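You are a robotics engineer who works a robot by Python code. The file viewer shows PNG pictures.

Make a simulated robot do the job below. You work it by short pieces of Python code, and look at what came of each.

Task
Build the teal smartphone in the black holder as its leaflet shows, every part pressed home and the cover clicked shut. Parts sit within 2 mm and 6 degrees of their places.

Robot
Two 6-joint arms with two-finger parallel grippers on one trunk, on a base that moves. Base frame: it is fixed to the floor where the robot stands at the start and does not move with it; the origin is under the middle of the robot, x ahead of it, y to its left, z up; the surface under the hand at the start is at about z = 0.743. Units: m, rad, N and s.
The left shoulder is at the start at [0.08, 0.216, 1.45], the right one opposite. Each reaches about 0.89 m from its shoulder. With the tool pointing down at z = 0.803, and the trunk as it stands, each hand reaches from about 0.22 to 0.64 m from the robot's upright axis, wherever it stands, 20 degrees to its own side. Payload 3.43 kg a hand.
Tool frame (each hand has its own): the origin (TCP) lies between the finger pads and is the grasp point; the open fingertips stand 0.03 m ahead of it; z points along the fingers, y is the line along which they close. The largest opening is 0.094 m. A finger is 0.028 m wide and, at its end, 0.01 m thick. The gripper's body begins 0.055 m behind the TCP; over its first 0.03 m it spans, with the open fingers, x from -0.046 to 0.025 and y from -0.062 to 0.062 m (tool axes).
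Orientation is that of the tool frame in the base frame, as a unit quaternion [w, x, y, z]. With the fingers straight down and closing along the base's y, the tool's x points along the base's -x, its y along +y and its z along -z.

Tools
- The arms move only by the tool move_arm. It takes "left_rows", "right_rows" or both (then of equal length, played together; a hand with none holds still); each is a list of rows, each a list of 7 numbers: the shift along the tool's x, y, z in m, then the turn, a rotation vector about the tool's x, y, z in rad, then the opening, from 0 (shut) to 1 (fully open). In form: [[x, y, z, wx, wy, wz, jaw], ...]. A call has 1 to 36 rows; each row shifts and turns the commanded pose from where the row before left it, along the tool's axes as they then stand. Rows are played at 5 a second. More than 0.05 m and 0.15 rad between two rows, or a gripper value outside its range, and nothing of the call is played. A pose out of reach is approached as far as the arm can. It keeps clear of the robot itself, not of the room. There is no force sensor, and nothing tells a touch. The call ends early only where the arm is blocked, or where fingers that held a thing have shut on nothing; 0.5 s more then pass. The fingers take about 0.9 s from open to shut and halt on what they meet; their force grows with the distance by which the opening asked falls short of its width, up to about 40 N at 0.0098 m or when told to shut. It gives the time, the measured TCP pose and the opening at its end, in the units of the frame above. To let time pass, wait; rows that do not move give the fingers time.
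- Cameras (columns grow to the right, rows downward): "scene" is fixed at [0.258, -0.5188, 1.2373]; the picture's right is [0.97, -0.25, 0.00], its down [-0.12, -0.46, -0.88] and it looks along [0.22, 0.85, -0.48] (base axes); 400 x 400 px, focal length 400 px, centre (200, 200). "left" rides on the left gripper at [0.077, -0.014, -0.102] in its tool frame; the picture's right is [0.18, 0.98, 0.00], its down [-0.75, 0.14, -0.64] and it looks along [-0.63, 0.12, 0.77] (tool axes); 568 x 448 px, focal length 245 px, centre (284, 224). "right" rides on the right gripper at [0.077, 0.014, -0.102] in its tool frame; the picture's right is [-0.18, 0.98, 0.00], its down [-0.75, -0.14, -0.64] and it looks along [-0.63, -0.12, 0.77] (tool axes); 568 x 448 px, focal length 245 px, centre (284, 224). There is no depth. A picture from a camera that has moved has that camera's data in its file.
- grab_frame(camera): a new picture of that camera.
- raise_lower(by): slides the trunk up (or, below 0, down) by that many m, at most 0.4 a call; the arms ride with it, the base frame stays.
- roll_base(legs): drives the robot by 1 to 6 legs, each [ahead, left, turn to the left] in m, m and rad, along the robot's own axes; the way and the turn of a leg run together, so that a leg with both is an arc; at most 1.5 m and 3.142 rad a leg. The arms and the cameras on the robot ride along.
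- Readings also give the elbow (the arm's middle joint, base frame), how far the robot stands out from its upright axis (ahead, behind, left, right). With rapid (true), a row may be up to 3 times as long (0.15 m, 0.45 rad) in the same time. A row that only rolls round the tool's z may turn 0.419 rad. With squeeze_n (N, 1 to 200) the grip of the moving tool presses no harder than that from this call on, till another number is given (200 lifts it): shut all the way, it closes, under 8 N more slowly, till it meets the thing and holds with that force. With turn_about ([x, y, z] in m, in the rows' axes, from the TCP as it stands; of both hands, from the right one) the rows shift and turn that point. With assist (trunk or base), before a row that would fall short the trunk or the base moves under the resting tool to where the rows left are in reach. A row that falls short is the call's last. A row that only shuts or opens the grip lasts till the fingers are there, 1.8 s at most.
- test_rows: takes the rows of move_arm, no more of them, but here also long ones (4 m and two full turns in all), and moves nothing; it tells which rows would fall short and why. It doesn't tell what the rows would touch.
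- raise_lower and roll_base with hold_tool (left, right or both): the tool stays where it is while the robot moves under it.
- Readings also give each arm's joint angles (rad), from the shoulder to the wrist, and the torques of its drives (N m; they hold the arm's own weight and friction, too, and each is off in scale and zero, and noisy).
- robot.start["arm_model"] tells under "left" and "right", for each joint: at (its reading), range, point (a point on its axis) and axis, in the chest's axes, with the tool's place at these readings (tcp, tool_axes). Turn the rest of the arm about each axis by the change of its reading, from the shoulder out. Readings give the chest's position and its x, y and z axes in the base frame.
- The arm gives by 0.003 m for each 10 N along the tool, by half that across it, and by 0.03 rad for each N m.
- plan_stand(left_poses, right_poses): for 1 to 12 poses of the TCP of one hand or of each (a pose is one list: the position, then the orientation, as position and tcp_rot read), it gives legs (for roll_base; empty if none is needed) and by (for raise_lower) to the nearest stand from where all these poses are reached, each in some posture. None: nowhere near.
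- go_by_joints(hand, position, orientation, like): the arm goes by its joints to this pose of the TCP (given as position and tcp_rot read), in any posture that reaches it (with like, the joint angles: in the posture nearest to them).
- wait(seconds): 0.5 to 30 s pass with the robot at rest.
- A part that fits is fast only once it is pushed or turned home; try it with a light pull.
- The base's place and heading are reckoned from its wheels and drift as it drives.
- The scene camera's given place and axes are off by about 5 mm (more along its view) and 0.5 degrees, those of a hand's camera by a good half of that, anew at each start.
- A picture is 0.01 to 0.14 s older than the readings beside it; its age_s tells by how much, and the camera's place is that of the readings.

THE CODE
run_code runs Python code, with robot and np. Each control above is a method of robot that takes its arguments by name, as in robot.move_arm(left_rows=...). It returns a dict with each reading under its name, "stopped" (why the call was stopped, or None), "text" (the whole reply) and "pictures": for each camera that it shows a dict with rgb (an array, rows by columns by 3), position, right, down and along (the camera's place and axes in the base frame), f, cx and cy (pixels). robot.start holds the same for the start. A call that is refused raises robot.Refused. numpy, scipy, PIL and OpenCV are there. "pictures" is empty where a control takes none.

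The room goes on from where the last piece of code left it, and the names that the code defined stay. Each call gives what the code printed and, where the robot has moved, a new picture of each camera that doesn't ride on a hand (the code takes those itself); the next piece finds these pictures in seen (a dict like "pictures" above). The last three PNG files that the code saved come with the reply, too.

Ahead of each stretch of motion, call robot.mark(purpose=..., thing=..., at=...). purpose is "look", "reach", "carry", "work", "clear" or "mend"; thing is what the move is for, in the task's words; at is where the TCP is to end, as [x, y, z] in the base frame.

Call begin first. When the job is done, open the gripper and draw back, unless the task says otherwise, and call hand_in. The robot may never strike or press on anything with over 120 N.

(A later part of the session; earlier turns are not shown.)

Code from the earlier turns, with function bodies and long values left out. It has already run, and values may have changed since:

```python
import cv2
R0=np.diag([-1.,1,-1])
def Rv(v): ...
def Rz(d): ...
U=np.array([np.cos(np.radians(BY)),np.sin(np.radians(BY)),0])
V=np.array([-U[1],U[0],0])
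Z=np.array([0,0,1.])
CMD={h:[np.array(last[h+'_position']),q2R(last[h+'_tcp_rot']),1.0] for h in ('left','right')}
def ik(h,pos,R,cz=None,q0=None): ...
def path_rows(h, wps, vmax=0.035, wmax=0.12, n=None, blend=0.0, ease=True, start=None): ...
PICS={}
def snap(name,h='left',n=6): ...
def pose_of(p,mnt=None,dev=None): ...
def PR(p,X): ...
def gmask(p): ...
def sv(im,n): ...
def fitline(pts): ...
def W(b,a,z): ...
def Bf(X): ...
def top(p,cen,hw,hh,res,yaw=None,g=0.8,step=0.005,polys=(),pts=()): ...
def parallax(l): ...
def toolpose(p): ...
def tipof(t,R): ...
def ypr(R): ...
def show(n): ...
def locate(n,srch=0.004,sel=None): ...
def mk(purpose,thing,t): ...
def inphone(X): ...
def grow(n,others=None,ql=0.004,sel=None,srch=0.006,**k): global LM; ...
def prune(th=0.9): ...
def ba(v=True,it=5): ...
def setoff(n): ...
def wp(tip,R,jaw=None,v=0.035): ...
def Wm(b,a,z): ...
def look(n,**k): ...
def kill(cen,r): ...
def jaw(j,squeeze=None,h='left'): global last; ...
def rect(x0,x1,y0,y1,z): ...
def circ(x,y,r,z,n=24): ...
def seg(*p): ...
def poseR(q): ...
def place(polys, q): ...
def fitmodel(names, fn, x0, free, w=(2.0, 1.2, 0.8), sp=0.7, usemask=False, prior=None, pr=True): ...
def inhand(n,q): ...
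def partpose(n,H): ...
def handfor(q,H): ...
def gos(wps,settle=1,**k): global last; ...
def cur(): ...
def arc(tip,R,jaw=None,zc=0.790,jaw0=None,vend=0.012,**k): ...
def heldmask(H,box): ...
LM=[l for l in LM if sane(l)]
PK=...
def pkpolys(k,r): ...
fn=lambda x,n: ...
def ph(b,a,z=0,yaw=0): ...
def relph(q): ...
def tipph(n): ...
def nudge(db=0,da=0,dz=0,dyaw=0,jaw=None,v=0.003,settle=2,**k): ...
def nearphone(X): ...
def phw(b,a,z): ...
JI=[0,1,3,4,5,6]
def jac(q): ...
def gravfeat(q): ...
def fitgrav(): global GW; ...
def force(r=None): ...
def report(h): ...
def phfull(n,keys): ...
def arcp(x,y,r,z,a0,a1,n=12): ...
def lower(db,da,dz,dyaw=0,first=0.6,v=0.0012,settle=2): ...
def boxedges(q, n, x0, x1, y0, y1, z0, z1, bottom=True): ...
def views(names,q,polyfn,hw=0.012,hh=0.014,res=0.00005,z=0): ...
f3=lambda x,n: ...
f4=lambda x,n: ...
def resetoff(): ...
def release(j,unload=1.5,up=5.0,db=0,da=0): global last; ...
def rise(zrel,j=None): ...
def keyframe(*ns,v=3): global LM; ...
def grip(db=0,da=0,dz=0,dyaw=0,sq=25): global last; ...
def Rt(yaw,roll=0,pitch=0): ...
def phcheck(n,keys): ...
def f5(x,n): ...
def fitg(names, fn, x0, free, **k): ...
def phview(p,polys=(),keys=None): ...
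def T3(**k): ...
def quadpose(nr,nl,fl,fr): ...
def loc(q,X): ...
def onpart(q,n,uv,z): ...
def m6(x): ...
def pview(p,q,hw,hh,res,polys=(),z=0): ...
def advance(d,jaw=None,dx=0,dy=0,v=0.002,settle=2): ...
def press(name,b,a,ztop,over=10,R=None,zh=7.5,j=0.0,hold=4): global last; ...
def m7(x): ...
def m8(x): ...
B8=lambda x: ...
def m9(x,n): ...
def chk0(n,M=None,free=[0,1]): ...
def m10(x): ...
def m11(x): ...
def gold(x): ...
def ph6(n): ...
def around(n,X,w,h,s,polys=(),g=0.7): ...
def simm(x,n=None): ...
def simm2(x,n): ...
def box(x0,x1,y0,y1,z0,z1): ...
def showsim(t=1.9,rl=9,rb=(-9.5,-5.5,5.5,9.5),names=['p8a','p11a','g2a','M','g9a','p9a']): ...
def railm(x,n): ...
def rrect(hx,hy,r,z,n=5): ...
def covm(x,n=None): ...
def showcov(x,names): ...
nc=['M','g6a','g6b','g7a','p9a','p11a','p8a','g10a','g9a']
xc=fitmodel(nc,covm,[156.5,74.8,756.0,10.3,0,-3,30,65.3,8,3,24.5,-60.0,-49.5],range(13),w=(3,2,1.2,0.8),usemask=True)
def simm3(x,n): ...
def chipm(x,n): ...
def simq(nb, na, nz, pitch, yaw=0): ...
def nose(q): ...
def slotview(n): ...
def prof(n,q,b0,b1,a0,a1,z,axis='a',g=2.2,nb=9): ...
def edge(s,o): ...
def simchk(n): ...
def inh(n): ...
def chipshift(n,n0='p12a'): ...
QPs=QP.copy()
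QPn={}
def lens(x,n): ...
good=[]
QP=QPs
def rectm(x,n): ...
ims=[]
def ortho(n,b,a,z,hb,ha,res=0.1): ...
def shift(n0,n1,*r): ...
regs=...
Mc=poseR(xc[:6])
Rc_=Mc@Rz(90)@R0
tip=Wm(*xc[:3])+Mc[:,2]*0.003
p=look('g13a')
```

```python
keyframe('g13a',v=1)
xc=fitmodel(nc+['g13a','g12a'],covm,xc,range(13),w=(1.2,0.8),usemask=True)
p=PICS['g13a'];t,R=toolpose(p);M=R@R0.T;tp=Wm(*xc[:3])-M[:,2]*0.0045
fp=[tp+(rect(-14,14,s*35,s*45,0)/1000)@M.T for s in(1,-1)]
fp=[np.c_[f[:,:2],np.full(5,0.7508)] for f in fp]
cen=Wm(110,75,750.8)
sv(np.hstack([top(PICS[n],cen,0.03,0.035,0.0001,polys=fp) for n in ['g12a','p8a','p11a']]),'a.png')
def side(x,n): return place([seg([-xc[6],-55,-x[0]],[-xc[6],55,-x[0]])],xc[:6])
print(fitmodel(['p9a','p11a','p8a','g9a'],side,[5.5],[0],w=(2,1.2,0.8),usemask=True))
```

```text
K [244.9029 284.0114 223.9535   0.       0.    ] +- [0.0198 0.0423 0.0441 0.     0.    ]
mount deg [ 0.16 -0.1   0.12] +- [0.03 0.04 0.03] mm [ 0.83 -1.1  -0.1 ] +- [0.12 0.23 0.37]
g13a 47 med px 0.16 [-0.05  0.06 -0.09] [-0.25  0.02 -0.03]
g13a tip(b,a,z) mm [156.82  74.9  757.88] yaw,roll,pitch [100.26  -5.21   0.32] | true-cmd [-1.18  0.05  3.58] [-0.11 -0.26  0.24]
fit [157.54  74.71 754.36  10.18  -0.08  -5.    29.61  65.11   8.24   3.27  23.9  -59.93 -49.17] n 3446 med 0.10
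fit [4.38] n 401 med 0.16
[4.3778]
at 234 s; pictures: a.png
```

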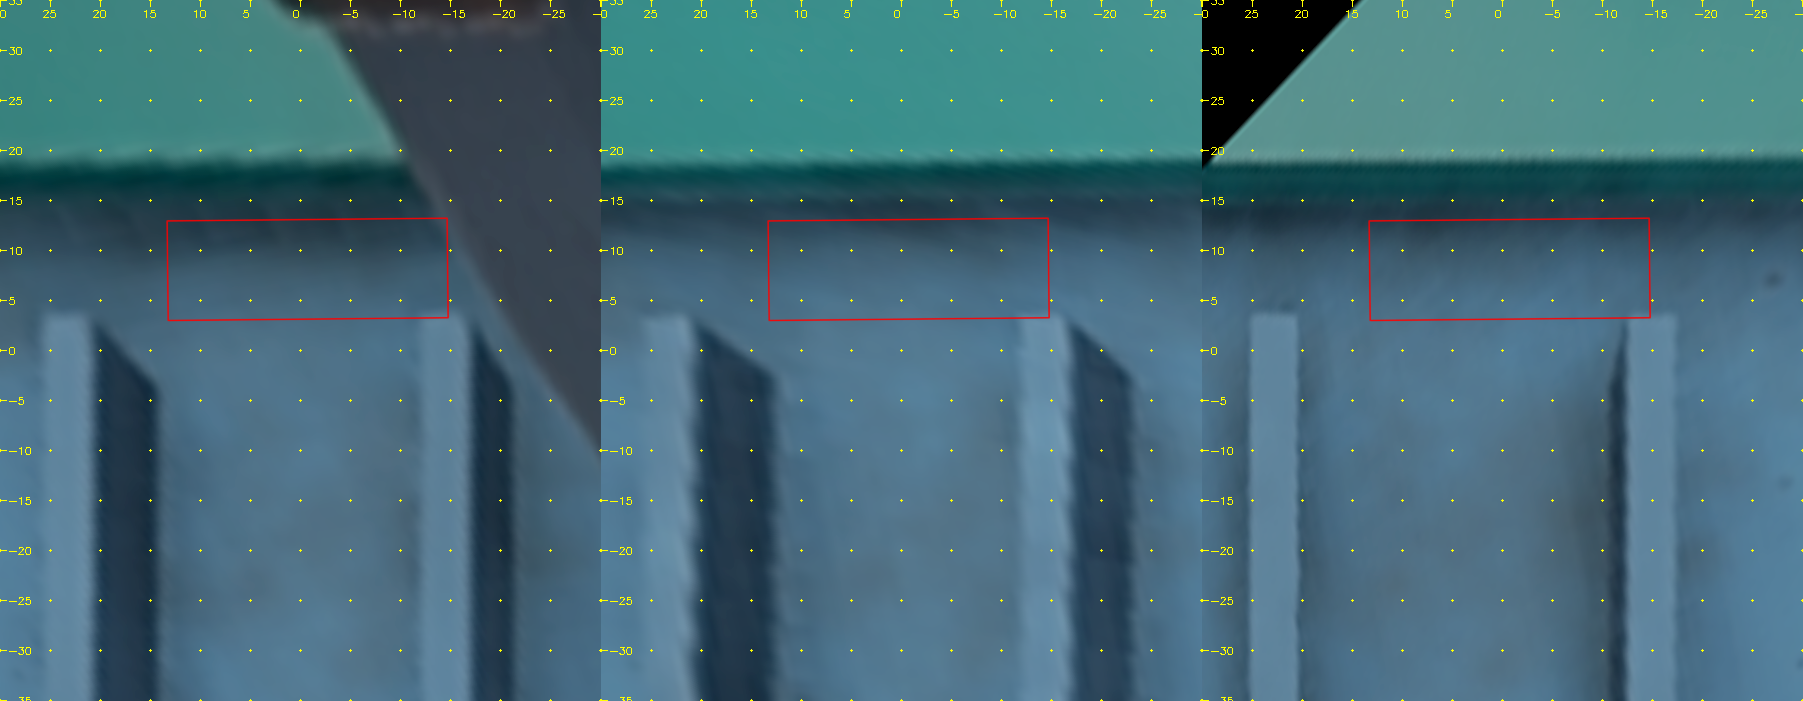

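```python
for l in LM:
    d=poseR(xc[:6]).T@(l['X']-Wm(*xc[:3]))*1000
    if abs(d[0])<36 and abs(d[1])<72: l['dead']=True
t,R=cur();R2=Rv(np.radians(0.2)*V-np.radians(0.2)*U)@R
rows,end=path_rows('left',[wp(t+(U*0.9+V*2.8-Z*1.5)/1000,R2,0.685,0.002),wp(t+(U*1.3+V*2.8-Z*7.3)/1000,R2,0.685,0.002)],ease=False)
last=robot.move_arm(left_rows=rows+[[0,0,0,0,0,0,0.685],[0,0,0,0,0,0,0]],squeeze_n=18);end[2]=0;CMD['left']=end;report('left')
p=look('g13b')
qc=fitmodel(['g13b'],covm,xc,range(6),w=(2,1.2,0.8),usemask=True)
H=inhand('g13b',qc[:6]);print(H[0]*1000,ypr(H[1]@R0))
qc2=fitmodel(['g13b'],covm,xc,[0,1,3],w=(2,1.2,0.8),usemask=True)
sv(pview(p,qc[:6],0.075,0.04,0.0001,covm(qc)),'b.png')
```

```text
left t=236.7 pos [0.5981 0.2707 0.7807] err mm [-0.4  1.6  3.8] open 0.0584 stopped None F(b,a,z) [-0.4  0.2  0.5] chest [0.0002, -0.0009, 1.334]
g13b tip(b,a,z) mm [158.95  78.02 750.73] yaw,roll,pitch [100.26  -5.18   0.36] | true-cmd [-0.36  0.38  3.73] [ 0.08 -0.39  0.23]
   landmarks 34 dev [-0.03  0.05  0.07] [-0.32 -0.83 -0.23]
fit [158.35  74.64 755.34  10.17  -0.2   -7.64  29.61  65.11   8.24   3.27  23.9  -59.93 -49.17] n 370 med 0.09
[-3.4023  0.2108  4.6237] [-90.1174   0.1483  -2.4585]
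fit [158.6   74.77 754.36  10.22  -0.08  -5.    29.61  65.11   8.24   3.27  23.9  -59.93 -49.17] n 342 med 0.16
at 237 s; pictures: scene, b.png
```

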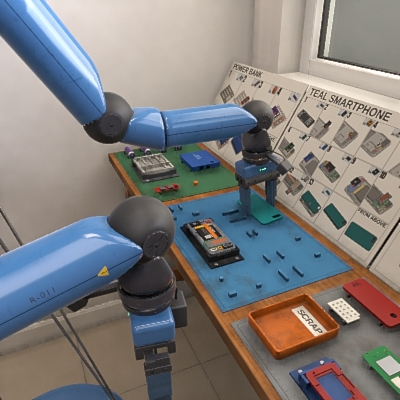

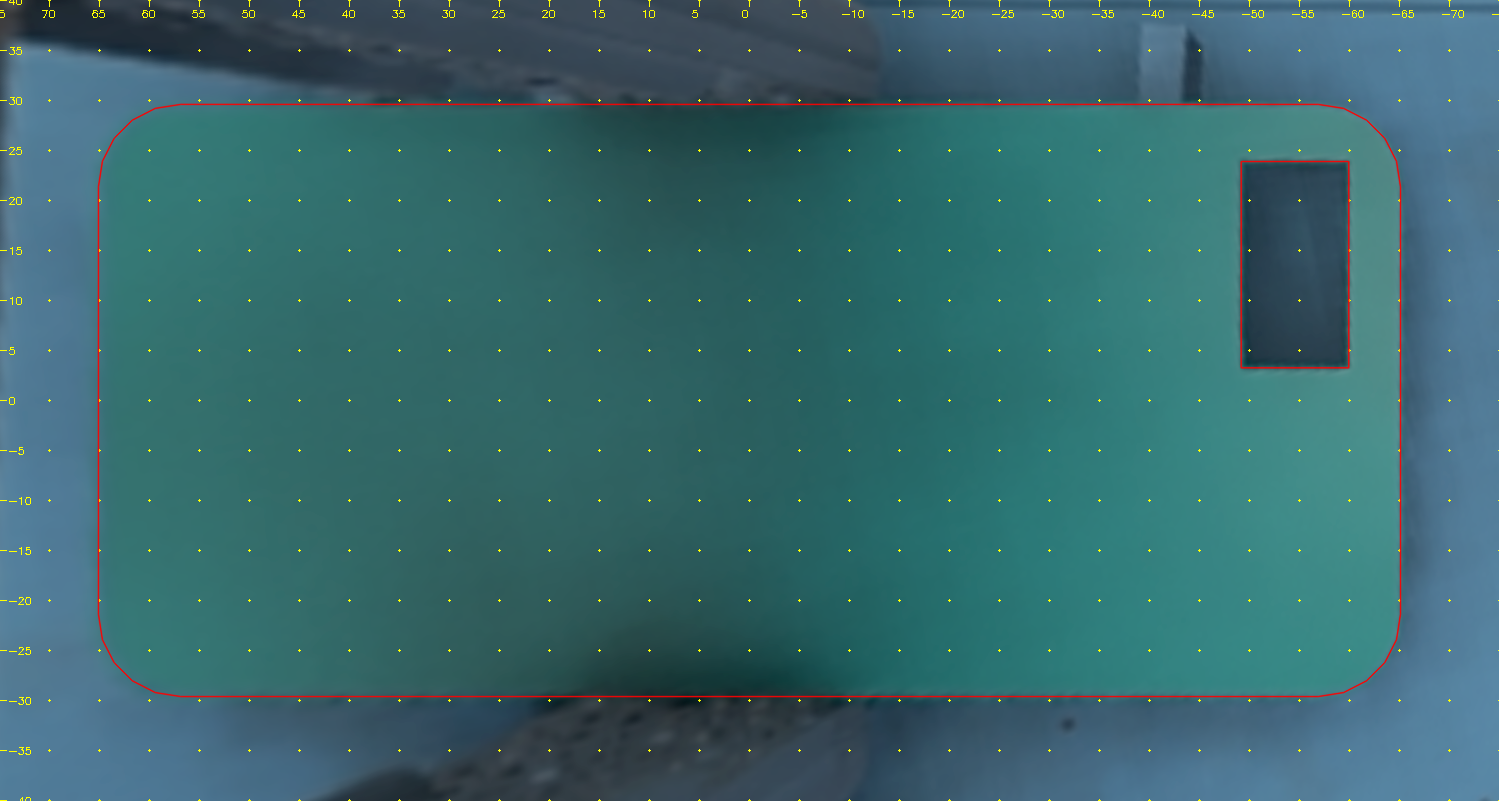

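```python
print(fitmodel(['g13a'],covm,xc,range(6),w=(2,1.2,0.8),usemask=True)[:6])
QP=np.array([-11.12,-0.05,763.13,9.7,0,0])
CM=[rrect(xc[6],xc[7],xc[8],0),rect(*xc[9:13],0)]
HM=heldmask(H,(-31,31,-67,67,-6,0.5))
qh=np.r_[ph(3.08,3.97,13.5,0),0,0];tip,R=handfor(qh,H);print(relph(np.r_[Bf(tip)*1000,ypr(R)]))
mk('carry','cover',tip+Z*(0.03-0.0075))
resetoff();t0,Ra=cur()
a=t0+Mc[:,2]*0.012-U*0.0005;a2=t0+Mc[:,2]*0.034-U*0.01;b=tip.copy();b[2]=0.786
gos([wp(a,Ra,0,0.008),wp(a2,Ra,0,0.02),wp(b,R,0,0.035),wp(tip,R,0,0.01)],blend=0.8,settle=2)
p=look('p13a',extra=HM)
q=fitmodel(['p13a'],lambda x,n:place(CM,x),partpose('p13a',H),range(6),w=(2,1.2,0.8));print(relph(partpose('p13a',H)),relph(q))
sv(cv2.resize(p['rgb'],None,fx=2.5,fy=2.5,interpolation=cv2.INTER_CUBIC),'a.png')
sv(pview(p,q,0.08,0.04,0.0001,place(CM,q)),'b.png')
```

```text
fit [157.52  74.69 754.37  10.15  -0.08  -5.15  29.61  65.11   8.24   3.27  23.9  -59.93 -49.17] n 583 med 0.10
[157.5224  74.6904 754.3671  10.1451  -0.083   -5.146 ]
[ 3.09  7.36  8.86 90.12  2.46  0.14]
left t=239.2 pos [0.4468 0.1736 0.802 ] err mm [-3.   1.2  3. ] open 0.0584 stopped None F(b,a,z) [ 0.1 -0.5  0.1] chest [0.0003, -0.0009, 1.334]
p13a tip(b,a,z) mm [ -8.66   7.47 771.92] yaw,roll,pitch [99.84  2.34  0.45] | true-cmd [-1.33  0.06  2.93] [-0.2  -0.12  0.19]
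   landmarks 35 dev [ 0.03  0.14 -0.03] [-0.03  0.23 -0.97]
fit [ -8.6    4.17 776.54   9.69  -0.29   0.22] n 550 med 0.11
[ 2.45  4.15 13.45  0.03 -0.31 -0.12] [ 2.52  4.22 13.41 -0.01 -0.29  0.22]
at 239 s; pictures: scene, a.png, b.png
```

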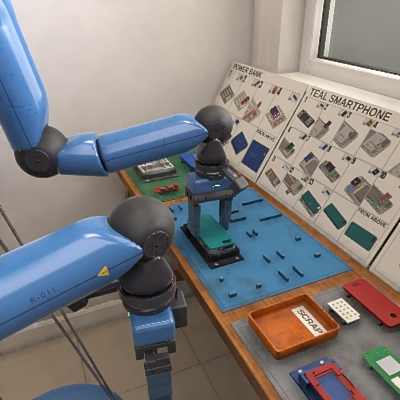

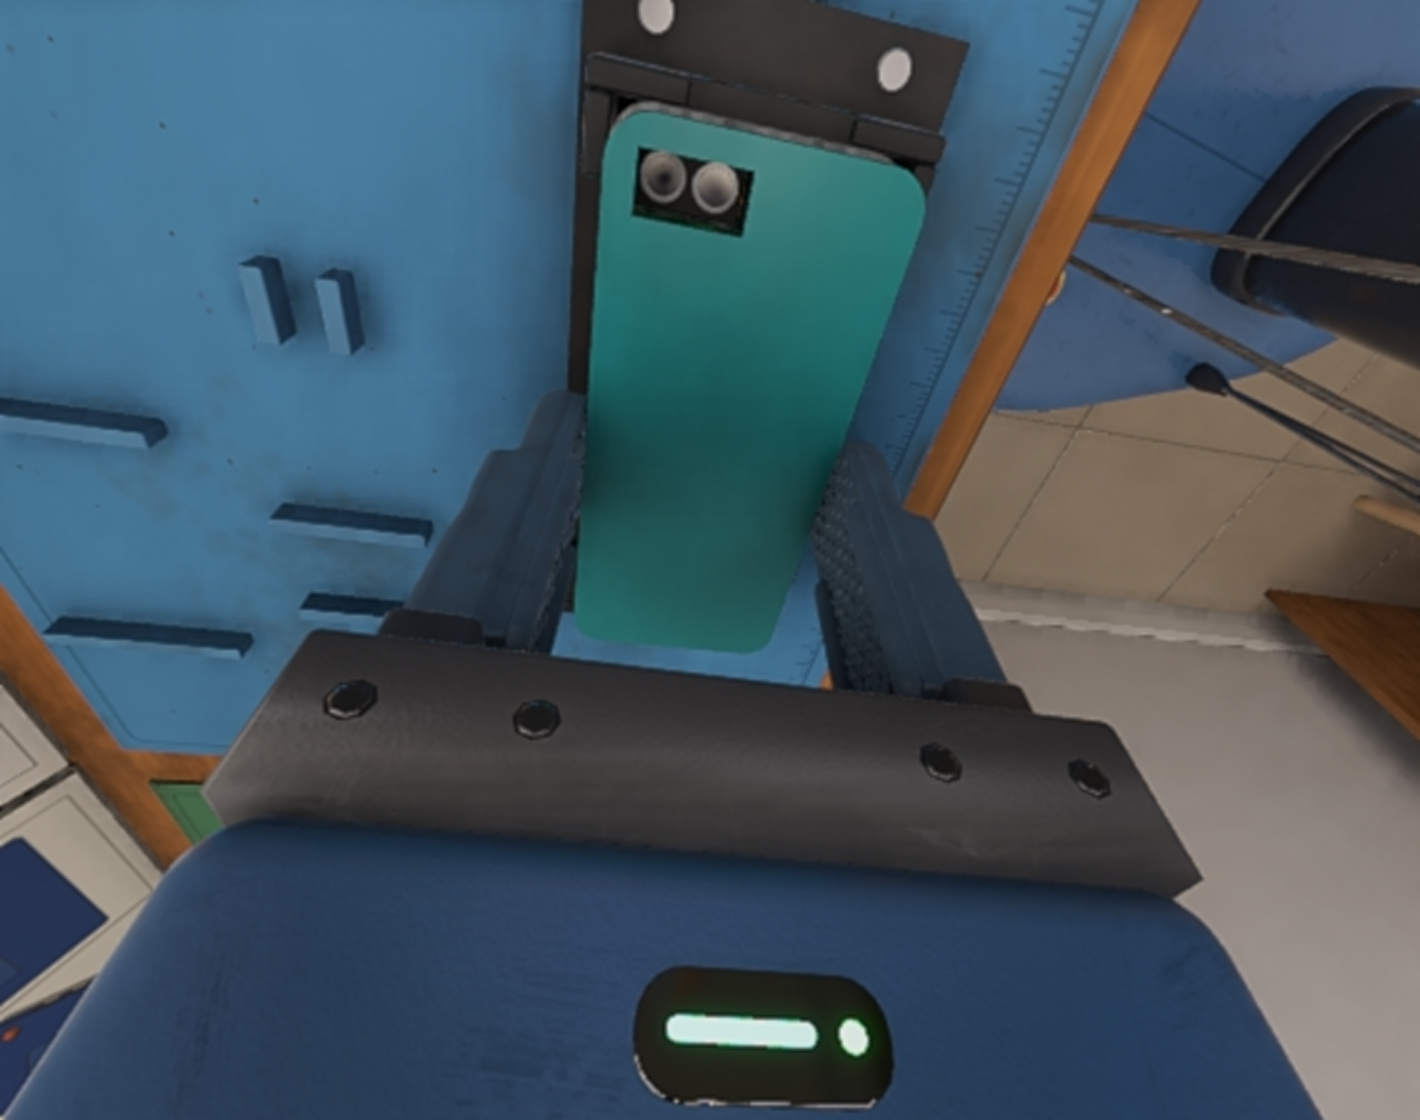

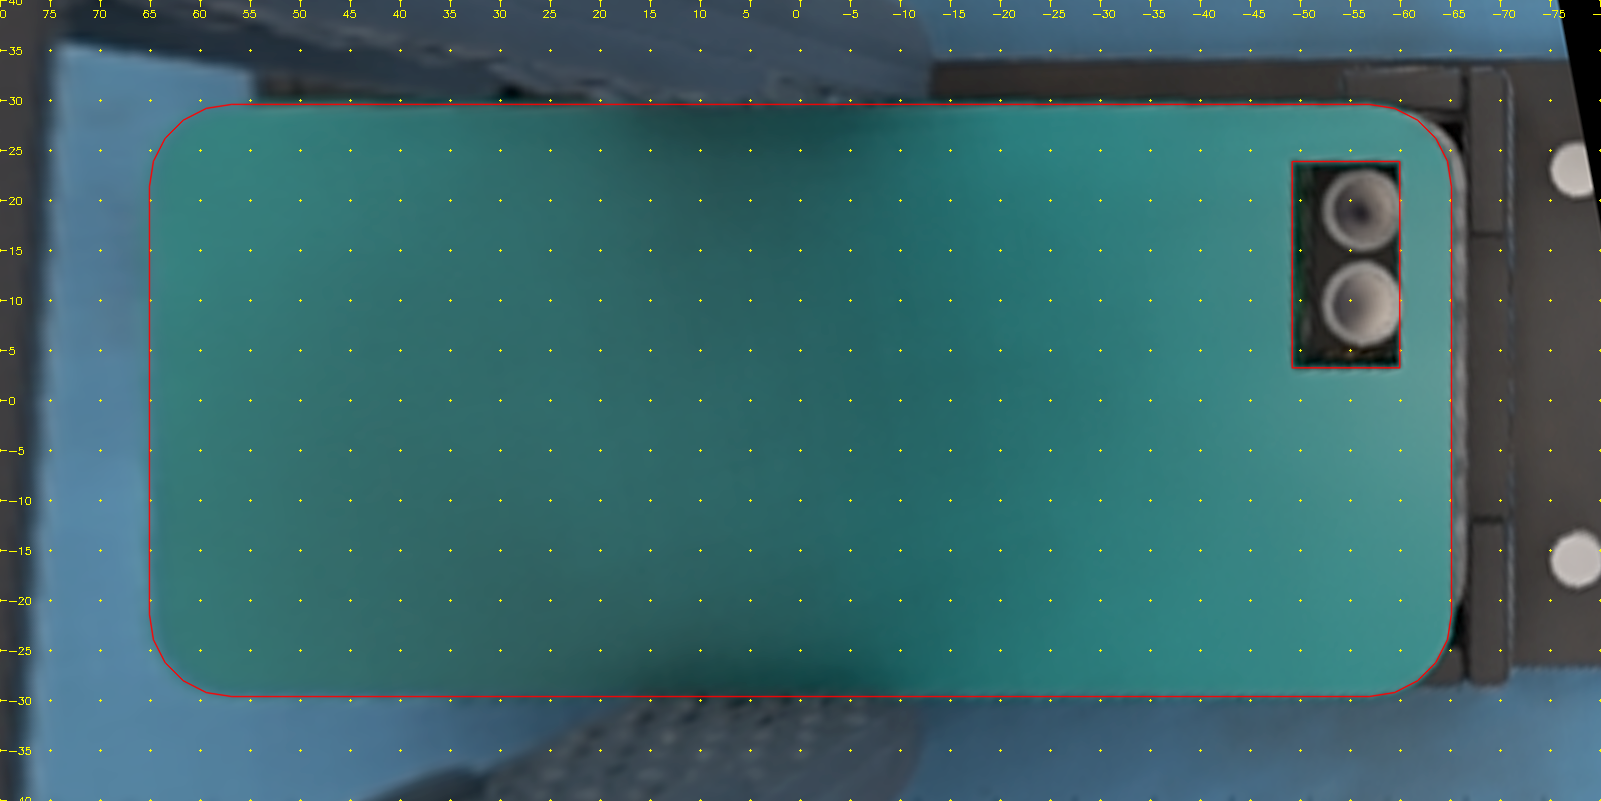

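```python
keyframe('p13a',v=0)
def covchk(n,lk=True):
    p=look(n,extra=HM) if lk else PICS[n]
    q=fitmodel([n],lambda x,n:place(CM,x),partpose(n,H),range(6),w=(1.5,1.0,0.7),pr=False);QPn[n]=QP
    x=fitmodel([n],lens,[16.6,-50.7,5.47,0,5,3.04,4.36],[0,1],w=(1.2,0.8,0.6),pr=False)
    print('   tip',tipph(n),'pred',relph(partpose(n,H)),'seen',relph(q),'lens',x[:2].round(2))
    print('   frame end',edge(*prof(n,QP,-15,-5,-62.8,-60.7,0,g=1.5)),edge(*prof(n,QP,10,20,-62.8,-60.7,0,g=1.5)))
    sv(pview(p,q,0.08,0.04,0.0001,place(CM,q)),'b.png');return q
q=covchk('p13a',False);H=inhand('p13a',q);r=relph(q)
t,R=cur();gos([wp(t+(U*(3.08-r[0])+V*(3.97-r[1])-Z*5.2)/1000,Rv(np.radians(0.25)*U)@R,None,0.002)],settle=2)
q=covchk('p13b')
```

```text
p13a tip(b,a,z) mm [ -8.71   7.47 771.93] yaw,roll,pitch [99.85  2.26  0.49] | true-cmd [-1.38  0.06  2.93] [-0.23 -0.2   0.2 ]
   tip [ 2.41  7.52  8.8  90.15  2.26  0.49] pred [ 2.39  4.16 13.45  0.04 -0.35 -0.2 ] seen [ 2.45  4.27 13.36  0.01 -0.33  0.14] lens [ 16.48 -50.79]
   frame end -61.51 -61.49
left t=240.5 pos [0.4485 0.173  0.7967] err mm [-1.9  0.9  2.9] open 0.0584 stopped None F(b,a,z) [-0.4 -0.1 -0.6] chest [0.0002, -0.001, 1.334]
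p13b tip(b,a,z) mm [ -7.72   6.7  766.39] yaw,roll,pitch [99.88  2.01 -0.03] | true-cmd [-1.02 -0.41  2.6 ] [ 0.08 -0.4   0.23]
   landmarks 48 dev [-0.04  0.03  0.02] [ 0.53 -0.05  0.57]
   tip [ 3.4   6.75  3.26 90.18  2.01 -0.03] pred [ 3.42  3.46  7.8   0.04  0.18 -0.1 ] seen [ 3.41  3.39  7.91  0.06  0.16 -0.24] lens [ 16.51 -50.91]
   frame end -61.33 -61.22
at 241 s; pictures: scene, b.png
```

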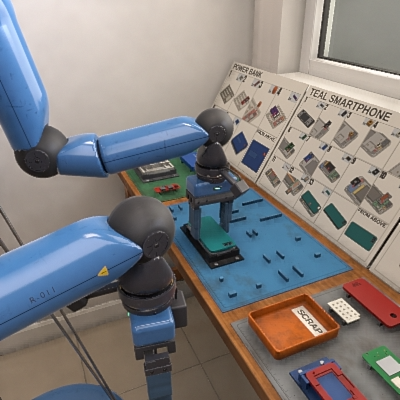

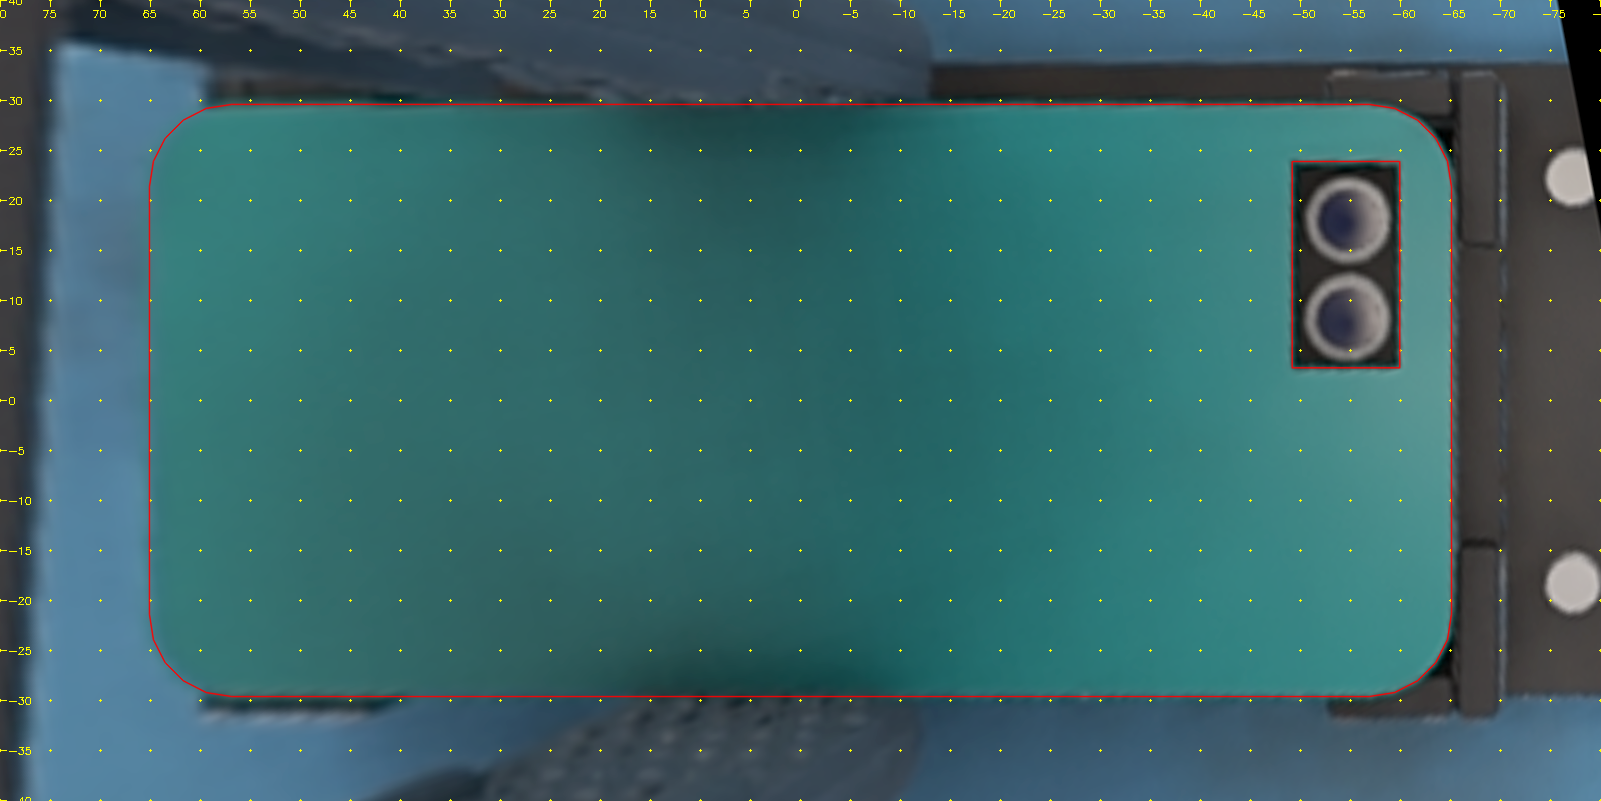

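```python
lower(-0.2,0.4,3.0,0,first=0.5,v=0.001,settle=2)
q=covchk('p13c')
```

```text
left t=241.9 pos [0.4474 0.1727 0.7959] err mm [-2.8  0.3  5.1] open 0.0584 stopped None F(b,a,z) [-0.1  1.   2.7] chest [-0.0002, -0.0011, 1.3341]
p13c tip(b,a,z) mm [ -7.8    6.86 765.36] yaw,roll,pitch [99.8   2.11  0.21] | true-cmd [-0.9  -0.65  4.57] [-0.17 -0.35  0.14]
   landmarks 48 dev [ 0.09 -0.02  0.06] [0.64 0.02 1.02]
   tip [ 3.32  6.91  2.23 90.1   2.11  0.21] pred [ 3.35  3.64  6.78 -0.05 -0.05 -0.01] seen [ 3.32  3.59  6.88 -0.   -0.06 -0.15] lens [ 16.49 -50.9 ]
   frame end -61.25 -61.2
at 242 s; pictures: scene, b.png
```

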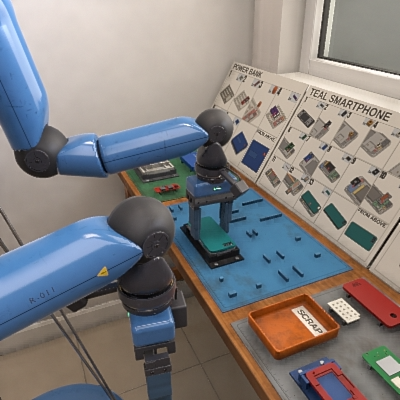

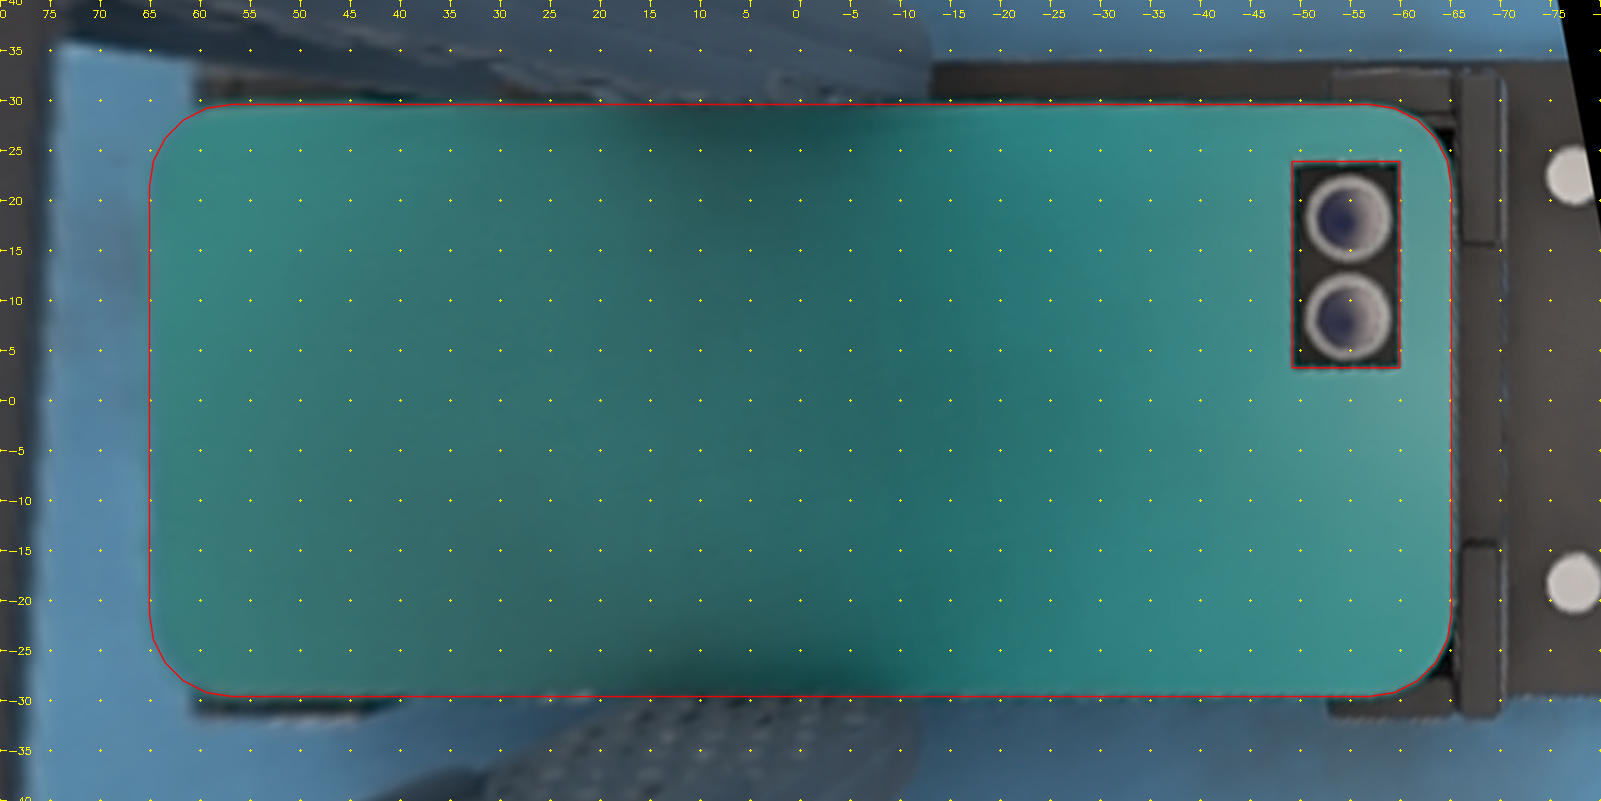

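```python
def wrench(r=None):
    r=r or last;q=r['left_joint angles'];d=np.array(r['left_joint torques'])[JI]-np.hstack([gravfeat(q),np.eye(6)])@GW
    w=1/np.array([.3,.4,.2,.04,.06,.04]);J=jac(q)
    A=np.vstack([J*w[:,None],np.diag([0,0,0,1/1.5,1/1.5,1/1.])]);F=-np.linalg.lstsq(A,np.r_[d*w,np.zeros(6)],rcond=None)[0]
    return np.array([F[:3]@U,F[:3]@V,F[2],F[3:]@U,F[3:]@V,F[5]]).round(2)
print(wrench(PICS['p13b']['read']),wrench())
mk('work','cover',phw(3.3,6.9,1.4)+Z*0.03)
nudge(0,0,-7,0,v=0.0015,settle=3,ease=False)
print(wrench());q=covchk('p13d')
```

```text
[ 0.82 -1.11 -0.85  0.36  0.37  0.03] [ 2.5   1.87  2.33 -0.39  0.84 -0.11]
left t=243.6 pos [0.4477 0.1727 0.7945] err mm [-2.5  0.3 10.7] open 0.0584 stopped None F(b,a,z) [-3.8  2.9 15.4] chest [-0.0018, -0.0003, 1.3351]
[-2.35  3.56 15.23 -0.31  0.46 -0.08]
p13d tip(b,a,z) mm [ -8.21   6.9  764.38] yaw,roll,pitch [99.75  1.91  0.09] | true-cmd [-1.3  -0.61 10.59] [-0.03 -0.52  0.09]
   landmarks 45 dev [-0.04  0.02  0.04] [ 0.07 -0.68 -0.44]
   tip [ 2.91  6.95  1.25 90.05  1.91  0.09] pred [ 2.92  3.66  5.8  -0.1   0.06 -0.21] seen [ 2.87  3.67  5.73  0.01 -0.07  0.06] lens [ 16.57 -51.03]
   frame end -61.18 -61.16
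at 244 s; pictures: scene, b.png
```

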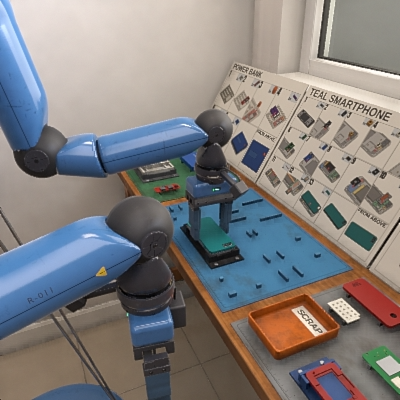

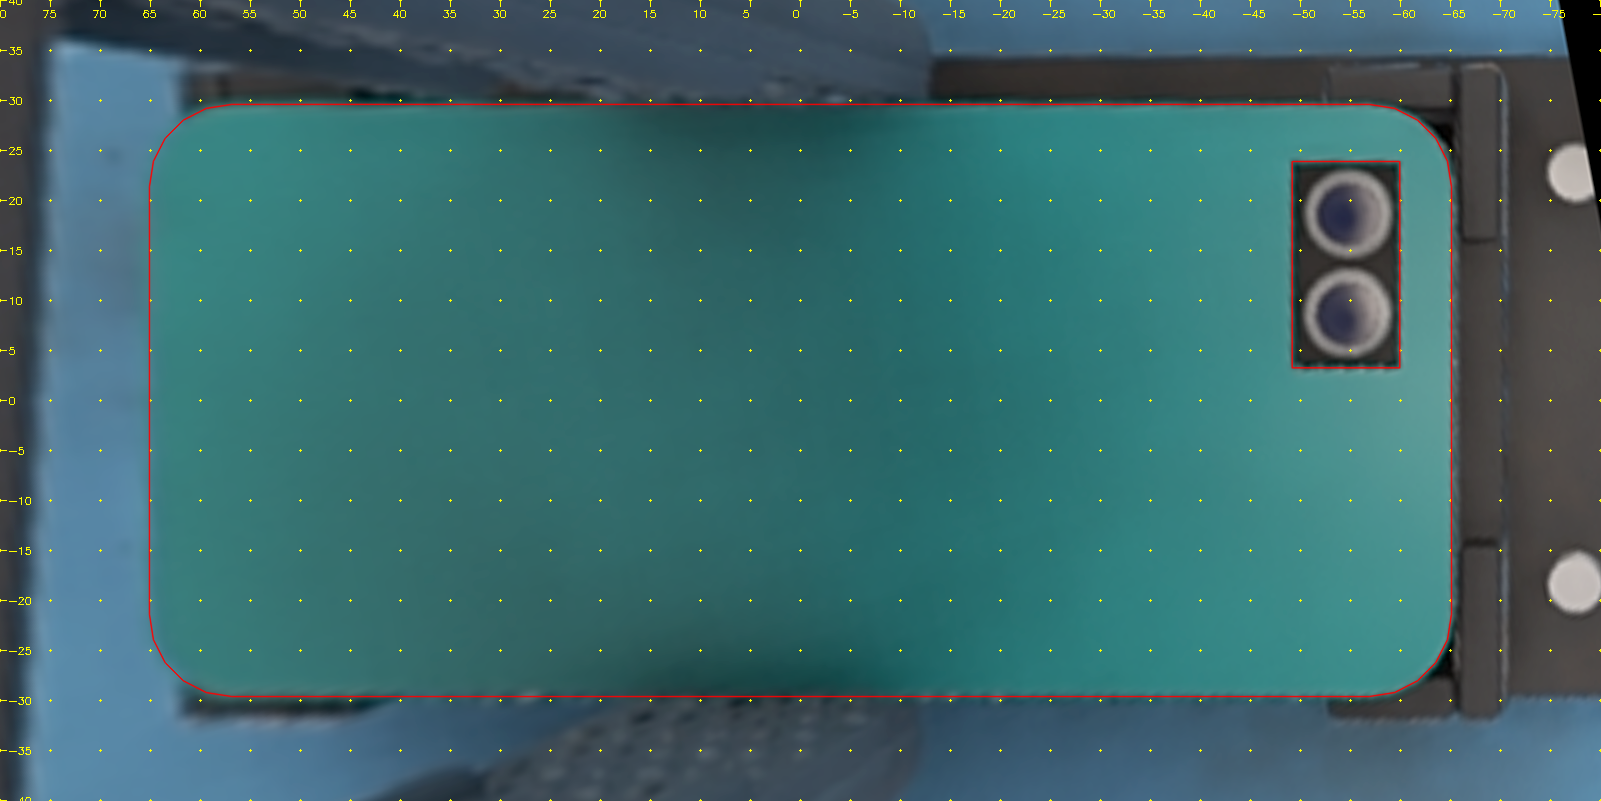

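```python
mk('work','cover',phw(3.1,4.0,6.0)+Z*0.03)
t,R=cur()
rows,end=path_rows('left',[wp(t+Z*0.007,R,0,0.004)],ease=False)
rows+=[[0,0,0,0,0,0,0.68]];end[2]=0.68
Rq=Rt(QP[3]+90,0,0)
r2,end=path_rows('left',[wp(phw(3.3,5.5,9.0),Rq,0.68,0.004)],start=end,ease=False)
last=robot.move_arm(left_rows=rows+r2+[[0,0,0,0,0,0,0.68]]);CMD['left']=end;report('left')
def covfit(n,q0=None):
    q0=np.r_[ph(3.08,3.8,5.8),0,0] if q0 is None else q0
    p=snap(n,n=10);p['extra']=[PR(p,place([np.vstack([rect(-33,33,-69,69,0),rect(-33,33,-69,69,-8)])],q0)[0])];locate(n);show(n)
    q=fitmodel([n],lambda x,n:place(CM,x),q0,range(6),w=(2,1.2,0.8),usemask=True);QPn[n]=QP
    print('   tip',tipph(n),'cover',relph(q))
    sv(pview(p,q,0.08,0.04,0.0001,place(CM,q)),'b.png');return q
q=covfit('p13e')
```

```text
left t=245.7 pos [0.448  0.1707 0.8031] err mm [-1.   0.4  4. ] open 0.0635 stopped None F(b,a,z) [ 0.3 -0.6 -0. ] chest [-0.0012, -0.0001, 1.3338]
p13e tip(b,a,z) mm [ -6.71   4.8  773.07] yaw,roll,pitch [99.8  -0.32  0.24] | true-cmd [ 0.41 -0.75  3.94] [-0.11 -0.3   0.26]
fit [ -8.04   3.75 768.93   9.7    0.     0.  ] n 6 med 0.00
   tip [ 4.41  4.85  9.94 90.1  -0.32  0.24] cover [3.08 3.8  5.8  0.   0.   0.  ]
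at 246 s; pictures: scene, b.png
```

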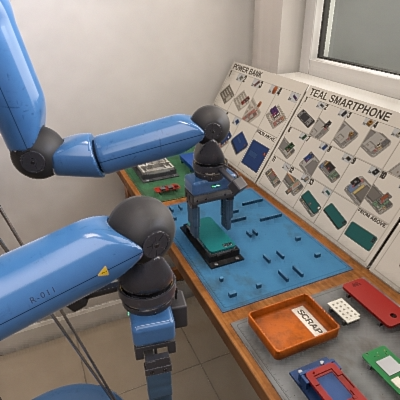

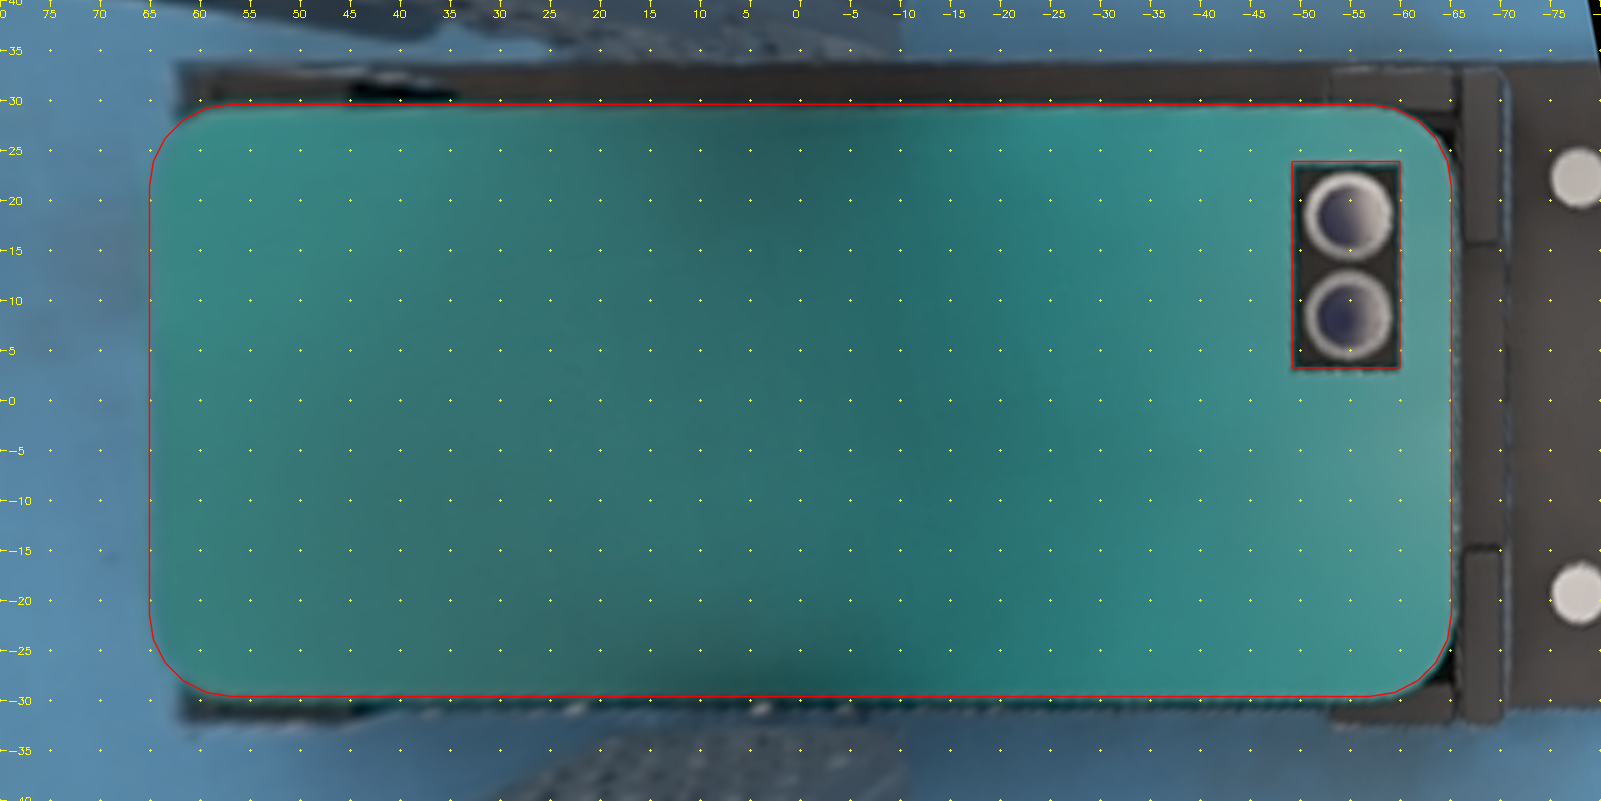

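```python
def covfit(n,q0=None,new=True):
    q0=np.r_[ph(2.9,3.8,5.8),0,0] if q0 is None else q0
    if new:
        p=snap(n,n=10);p['extra']=[PR(p,place([np.vstack([rect(-33,33,-69,69,0),rect(-33,33,-69,69,-8)])],q0)[0])];locate(n);show(n)
    p=PICS[n];ex=p.pop('extra');p.pop('mask',None)
    q=fitmodel([n],lambda x,n:place(CM,x),q0,range(6),w=(2,1.2,0.8),usemask=True);QPn[n]=QP
    p['extra']=ex;p.pop('mask',None)
    print('   tip',tipph(n),'cover',relph(q))
    sv(pview(p,q,0.08,0.04,0.0001,place(CM,q)),'b.png');return q
q=covfit('p13e',new=False)
```

```text
fit [ -8.25   3.67 769.08   9.67  -0.2    0.22] n 519 med 0.10
   tip [ 4.41  4.85  9.94 90.1  -0.32  0.24] cover [ 2.87  3.72  5.95 -0.03 -0.2   0.22]
at 246 s; pictures: b.png
```

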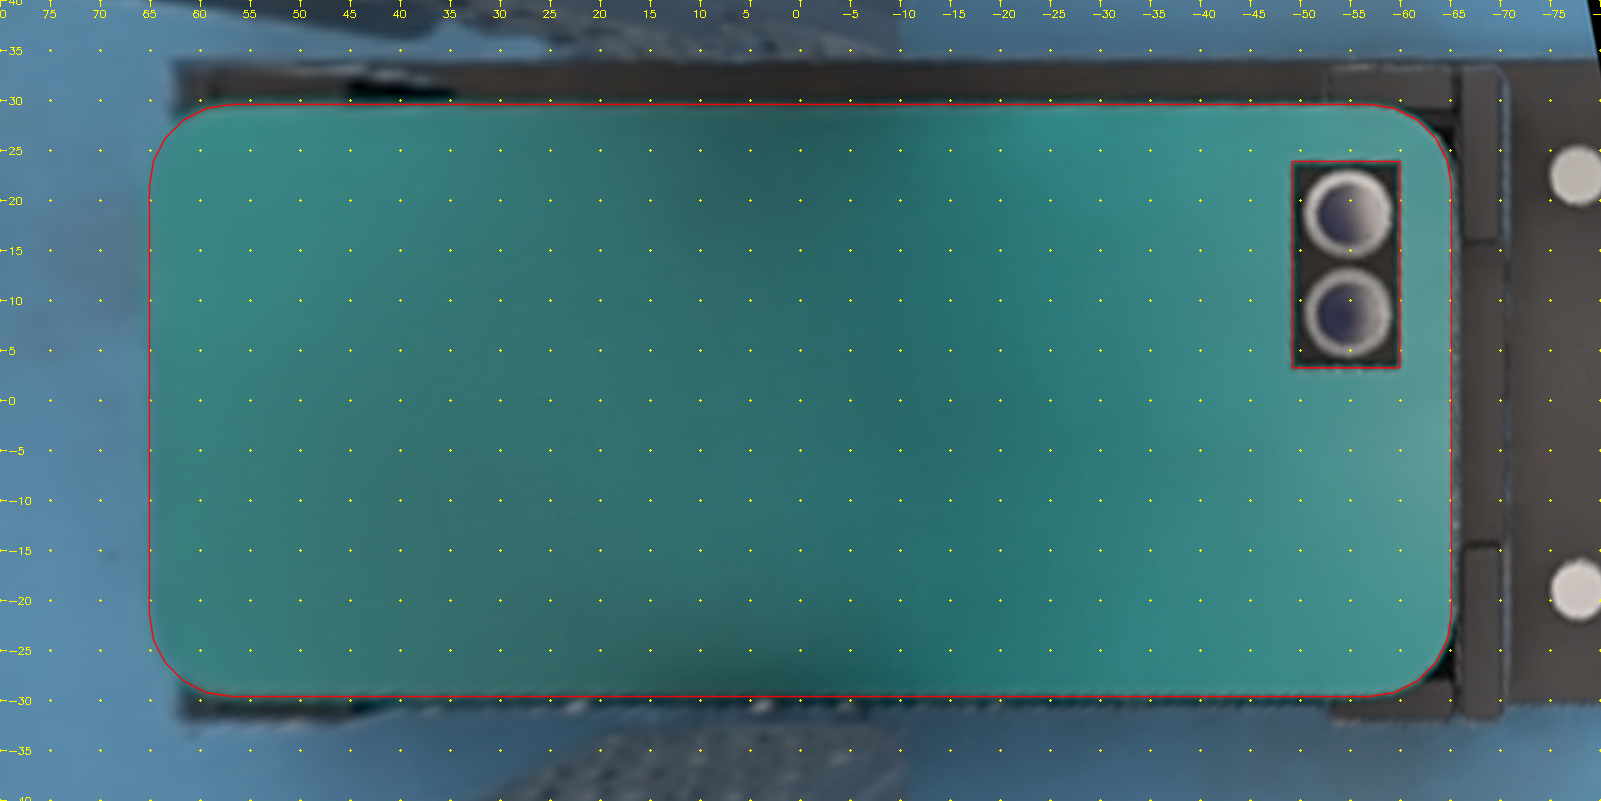

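```python
def covpress(n,a,over=14,j=0.36,b=2.9,up=True):
    global last
    Rq=Rt(QP[3]+90,0.3,0);t,R=cur();W_=[]
    if up:
        t=t.copy();t[2]=(QP[2]+9.5)/1000;W_.append(wp(t,Rq,j,0.008))
    rows,end=path_rows('left',W_+[wp(phw(b,a,9.5),Rq,j,0.014)],ease=False)
    if not up: rows+=[[0,0,0,0,0,0,j]]*2
    r2,end=path_rows('left',[wp(phw(b,a,6.2-over),Rq,j,0.003)],start=end,ease=False)
    mk('work','cover',phw(b,a,6.0)+Z*0.03)
    last=robot.move_arm(left_rows=rows+r2+[[0,0,0,0,0,0,j]]*3);CMD['left']=end;report('left')
    if last['stopped']: print(last['text'])
    return covfit(n)
q=covpress('p13f',4.0,up=False)
```

```text
left t=248.4 pos [0.4487 0.1682 0.7995] err mm [-0.3 -0.6 17.2] open 0.0361 stopped None F(b,a,z) [-4.5  1.4 27.6] chest [-0.0042, -0.0006, 1.3344]
p13f tip(b,a,z) mm [ -7.99   2.6  768.67] yaw,roll,pitch [99.71 -0.25  0.05] | true-cmd [-0.47 -1.45 16.34] [ 0.12 -0.5   0.17]
fit [ -8.24   3.64 768.74   9.71  -0.19   0.21] n 298 med 0.05
   tip [ 3.13  2.65  5.54 90.01 -0.25  0.05] cover [ 2.88  3.69  5.61  0.01 -0.19  0.21]
at 248 s; pictures: scene, b.png
```

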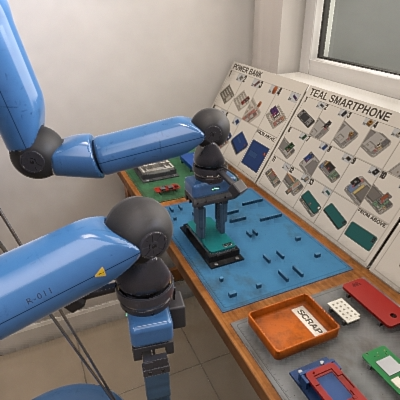

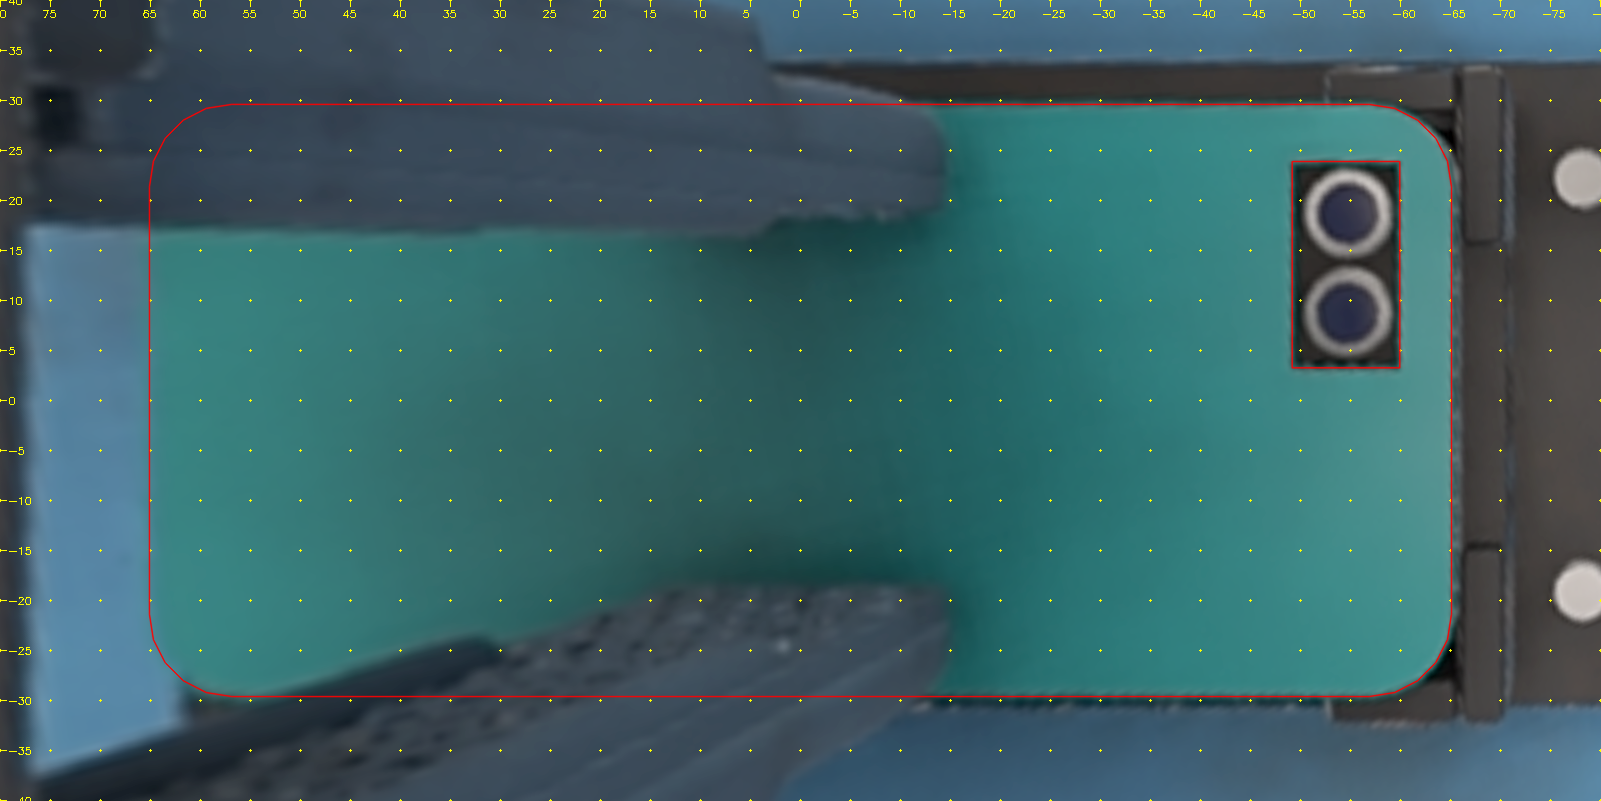

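```python
q=covpress('p13g',44.0,over=12)
q=covpress('p13h',-32.0,over=12)
sv(cv2.resize(PICS['p13h']['rgb'],None,fx=2.5,fy=2.5,interpolation=cv2.INTER_CUBIC),'a.png')
```

```text
left t=251.5 pos [0.4415 0.2087 0.7992] err mm [-0.8  0.5 14.9] open 0.0338 stopped None F(b,a,z) [-0.1  3.6 21.2] chest [-0.0028, -0.0, 1.3335]
p13g tip(b,a,z) mm [ -6.74  44.04 768.85] yaw,roll,pitch [99.75 -0.2   0.02] | true-cmd [ 0.78 -0.01 14.52] [ 0.14 -0.45  0.21]
fit [ -8.27   3.73 769.1    9.62  -0.2   -0.24] n 239 med 0.05
   tip [ 4.38 44.09  5.72 90.05 -0.2   0.02] cover [ 2.85  3.78  5.97 -0.08 -0.2  -0.24]
left t=255.0 pos [0.4551 0.1332 0.8001] err mm [ 0.  -0.1 15.8] open 0.0339 stopped None F(b,a,z) [-3.9  1.1 23.6] chest [-0.004, -0.0004, 1.3339]
p13h tip(b,a,z) mm [ -7.24 -32.75 768.94] yaw,roll,pitch [99.79 -0.    0.19] | true-cmd [ 0.28 -0.8  14.61] [-0.06 -0.28  0.25]
fit [ -8.62   3.6  768.29  10.14  -0.81   0.97] n 143 med 0.12
   tip [  3.88 -32.7    5.81  90.09  -0.     0.19] cover [ 2.5   3.65  5.16  0.44 -0.81  0.97]
at 255 s; pictures: scene, b.png, a.png
```

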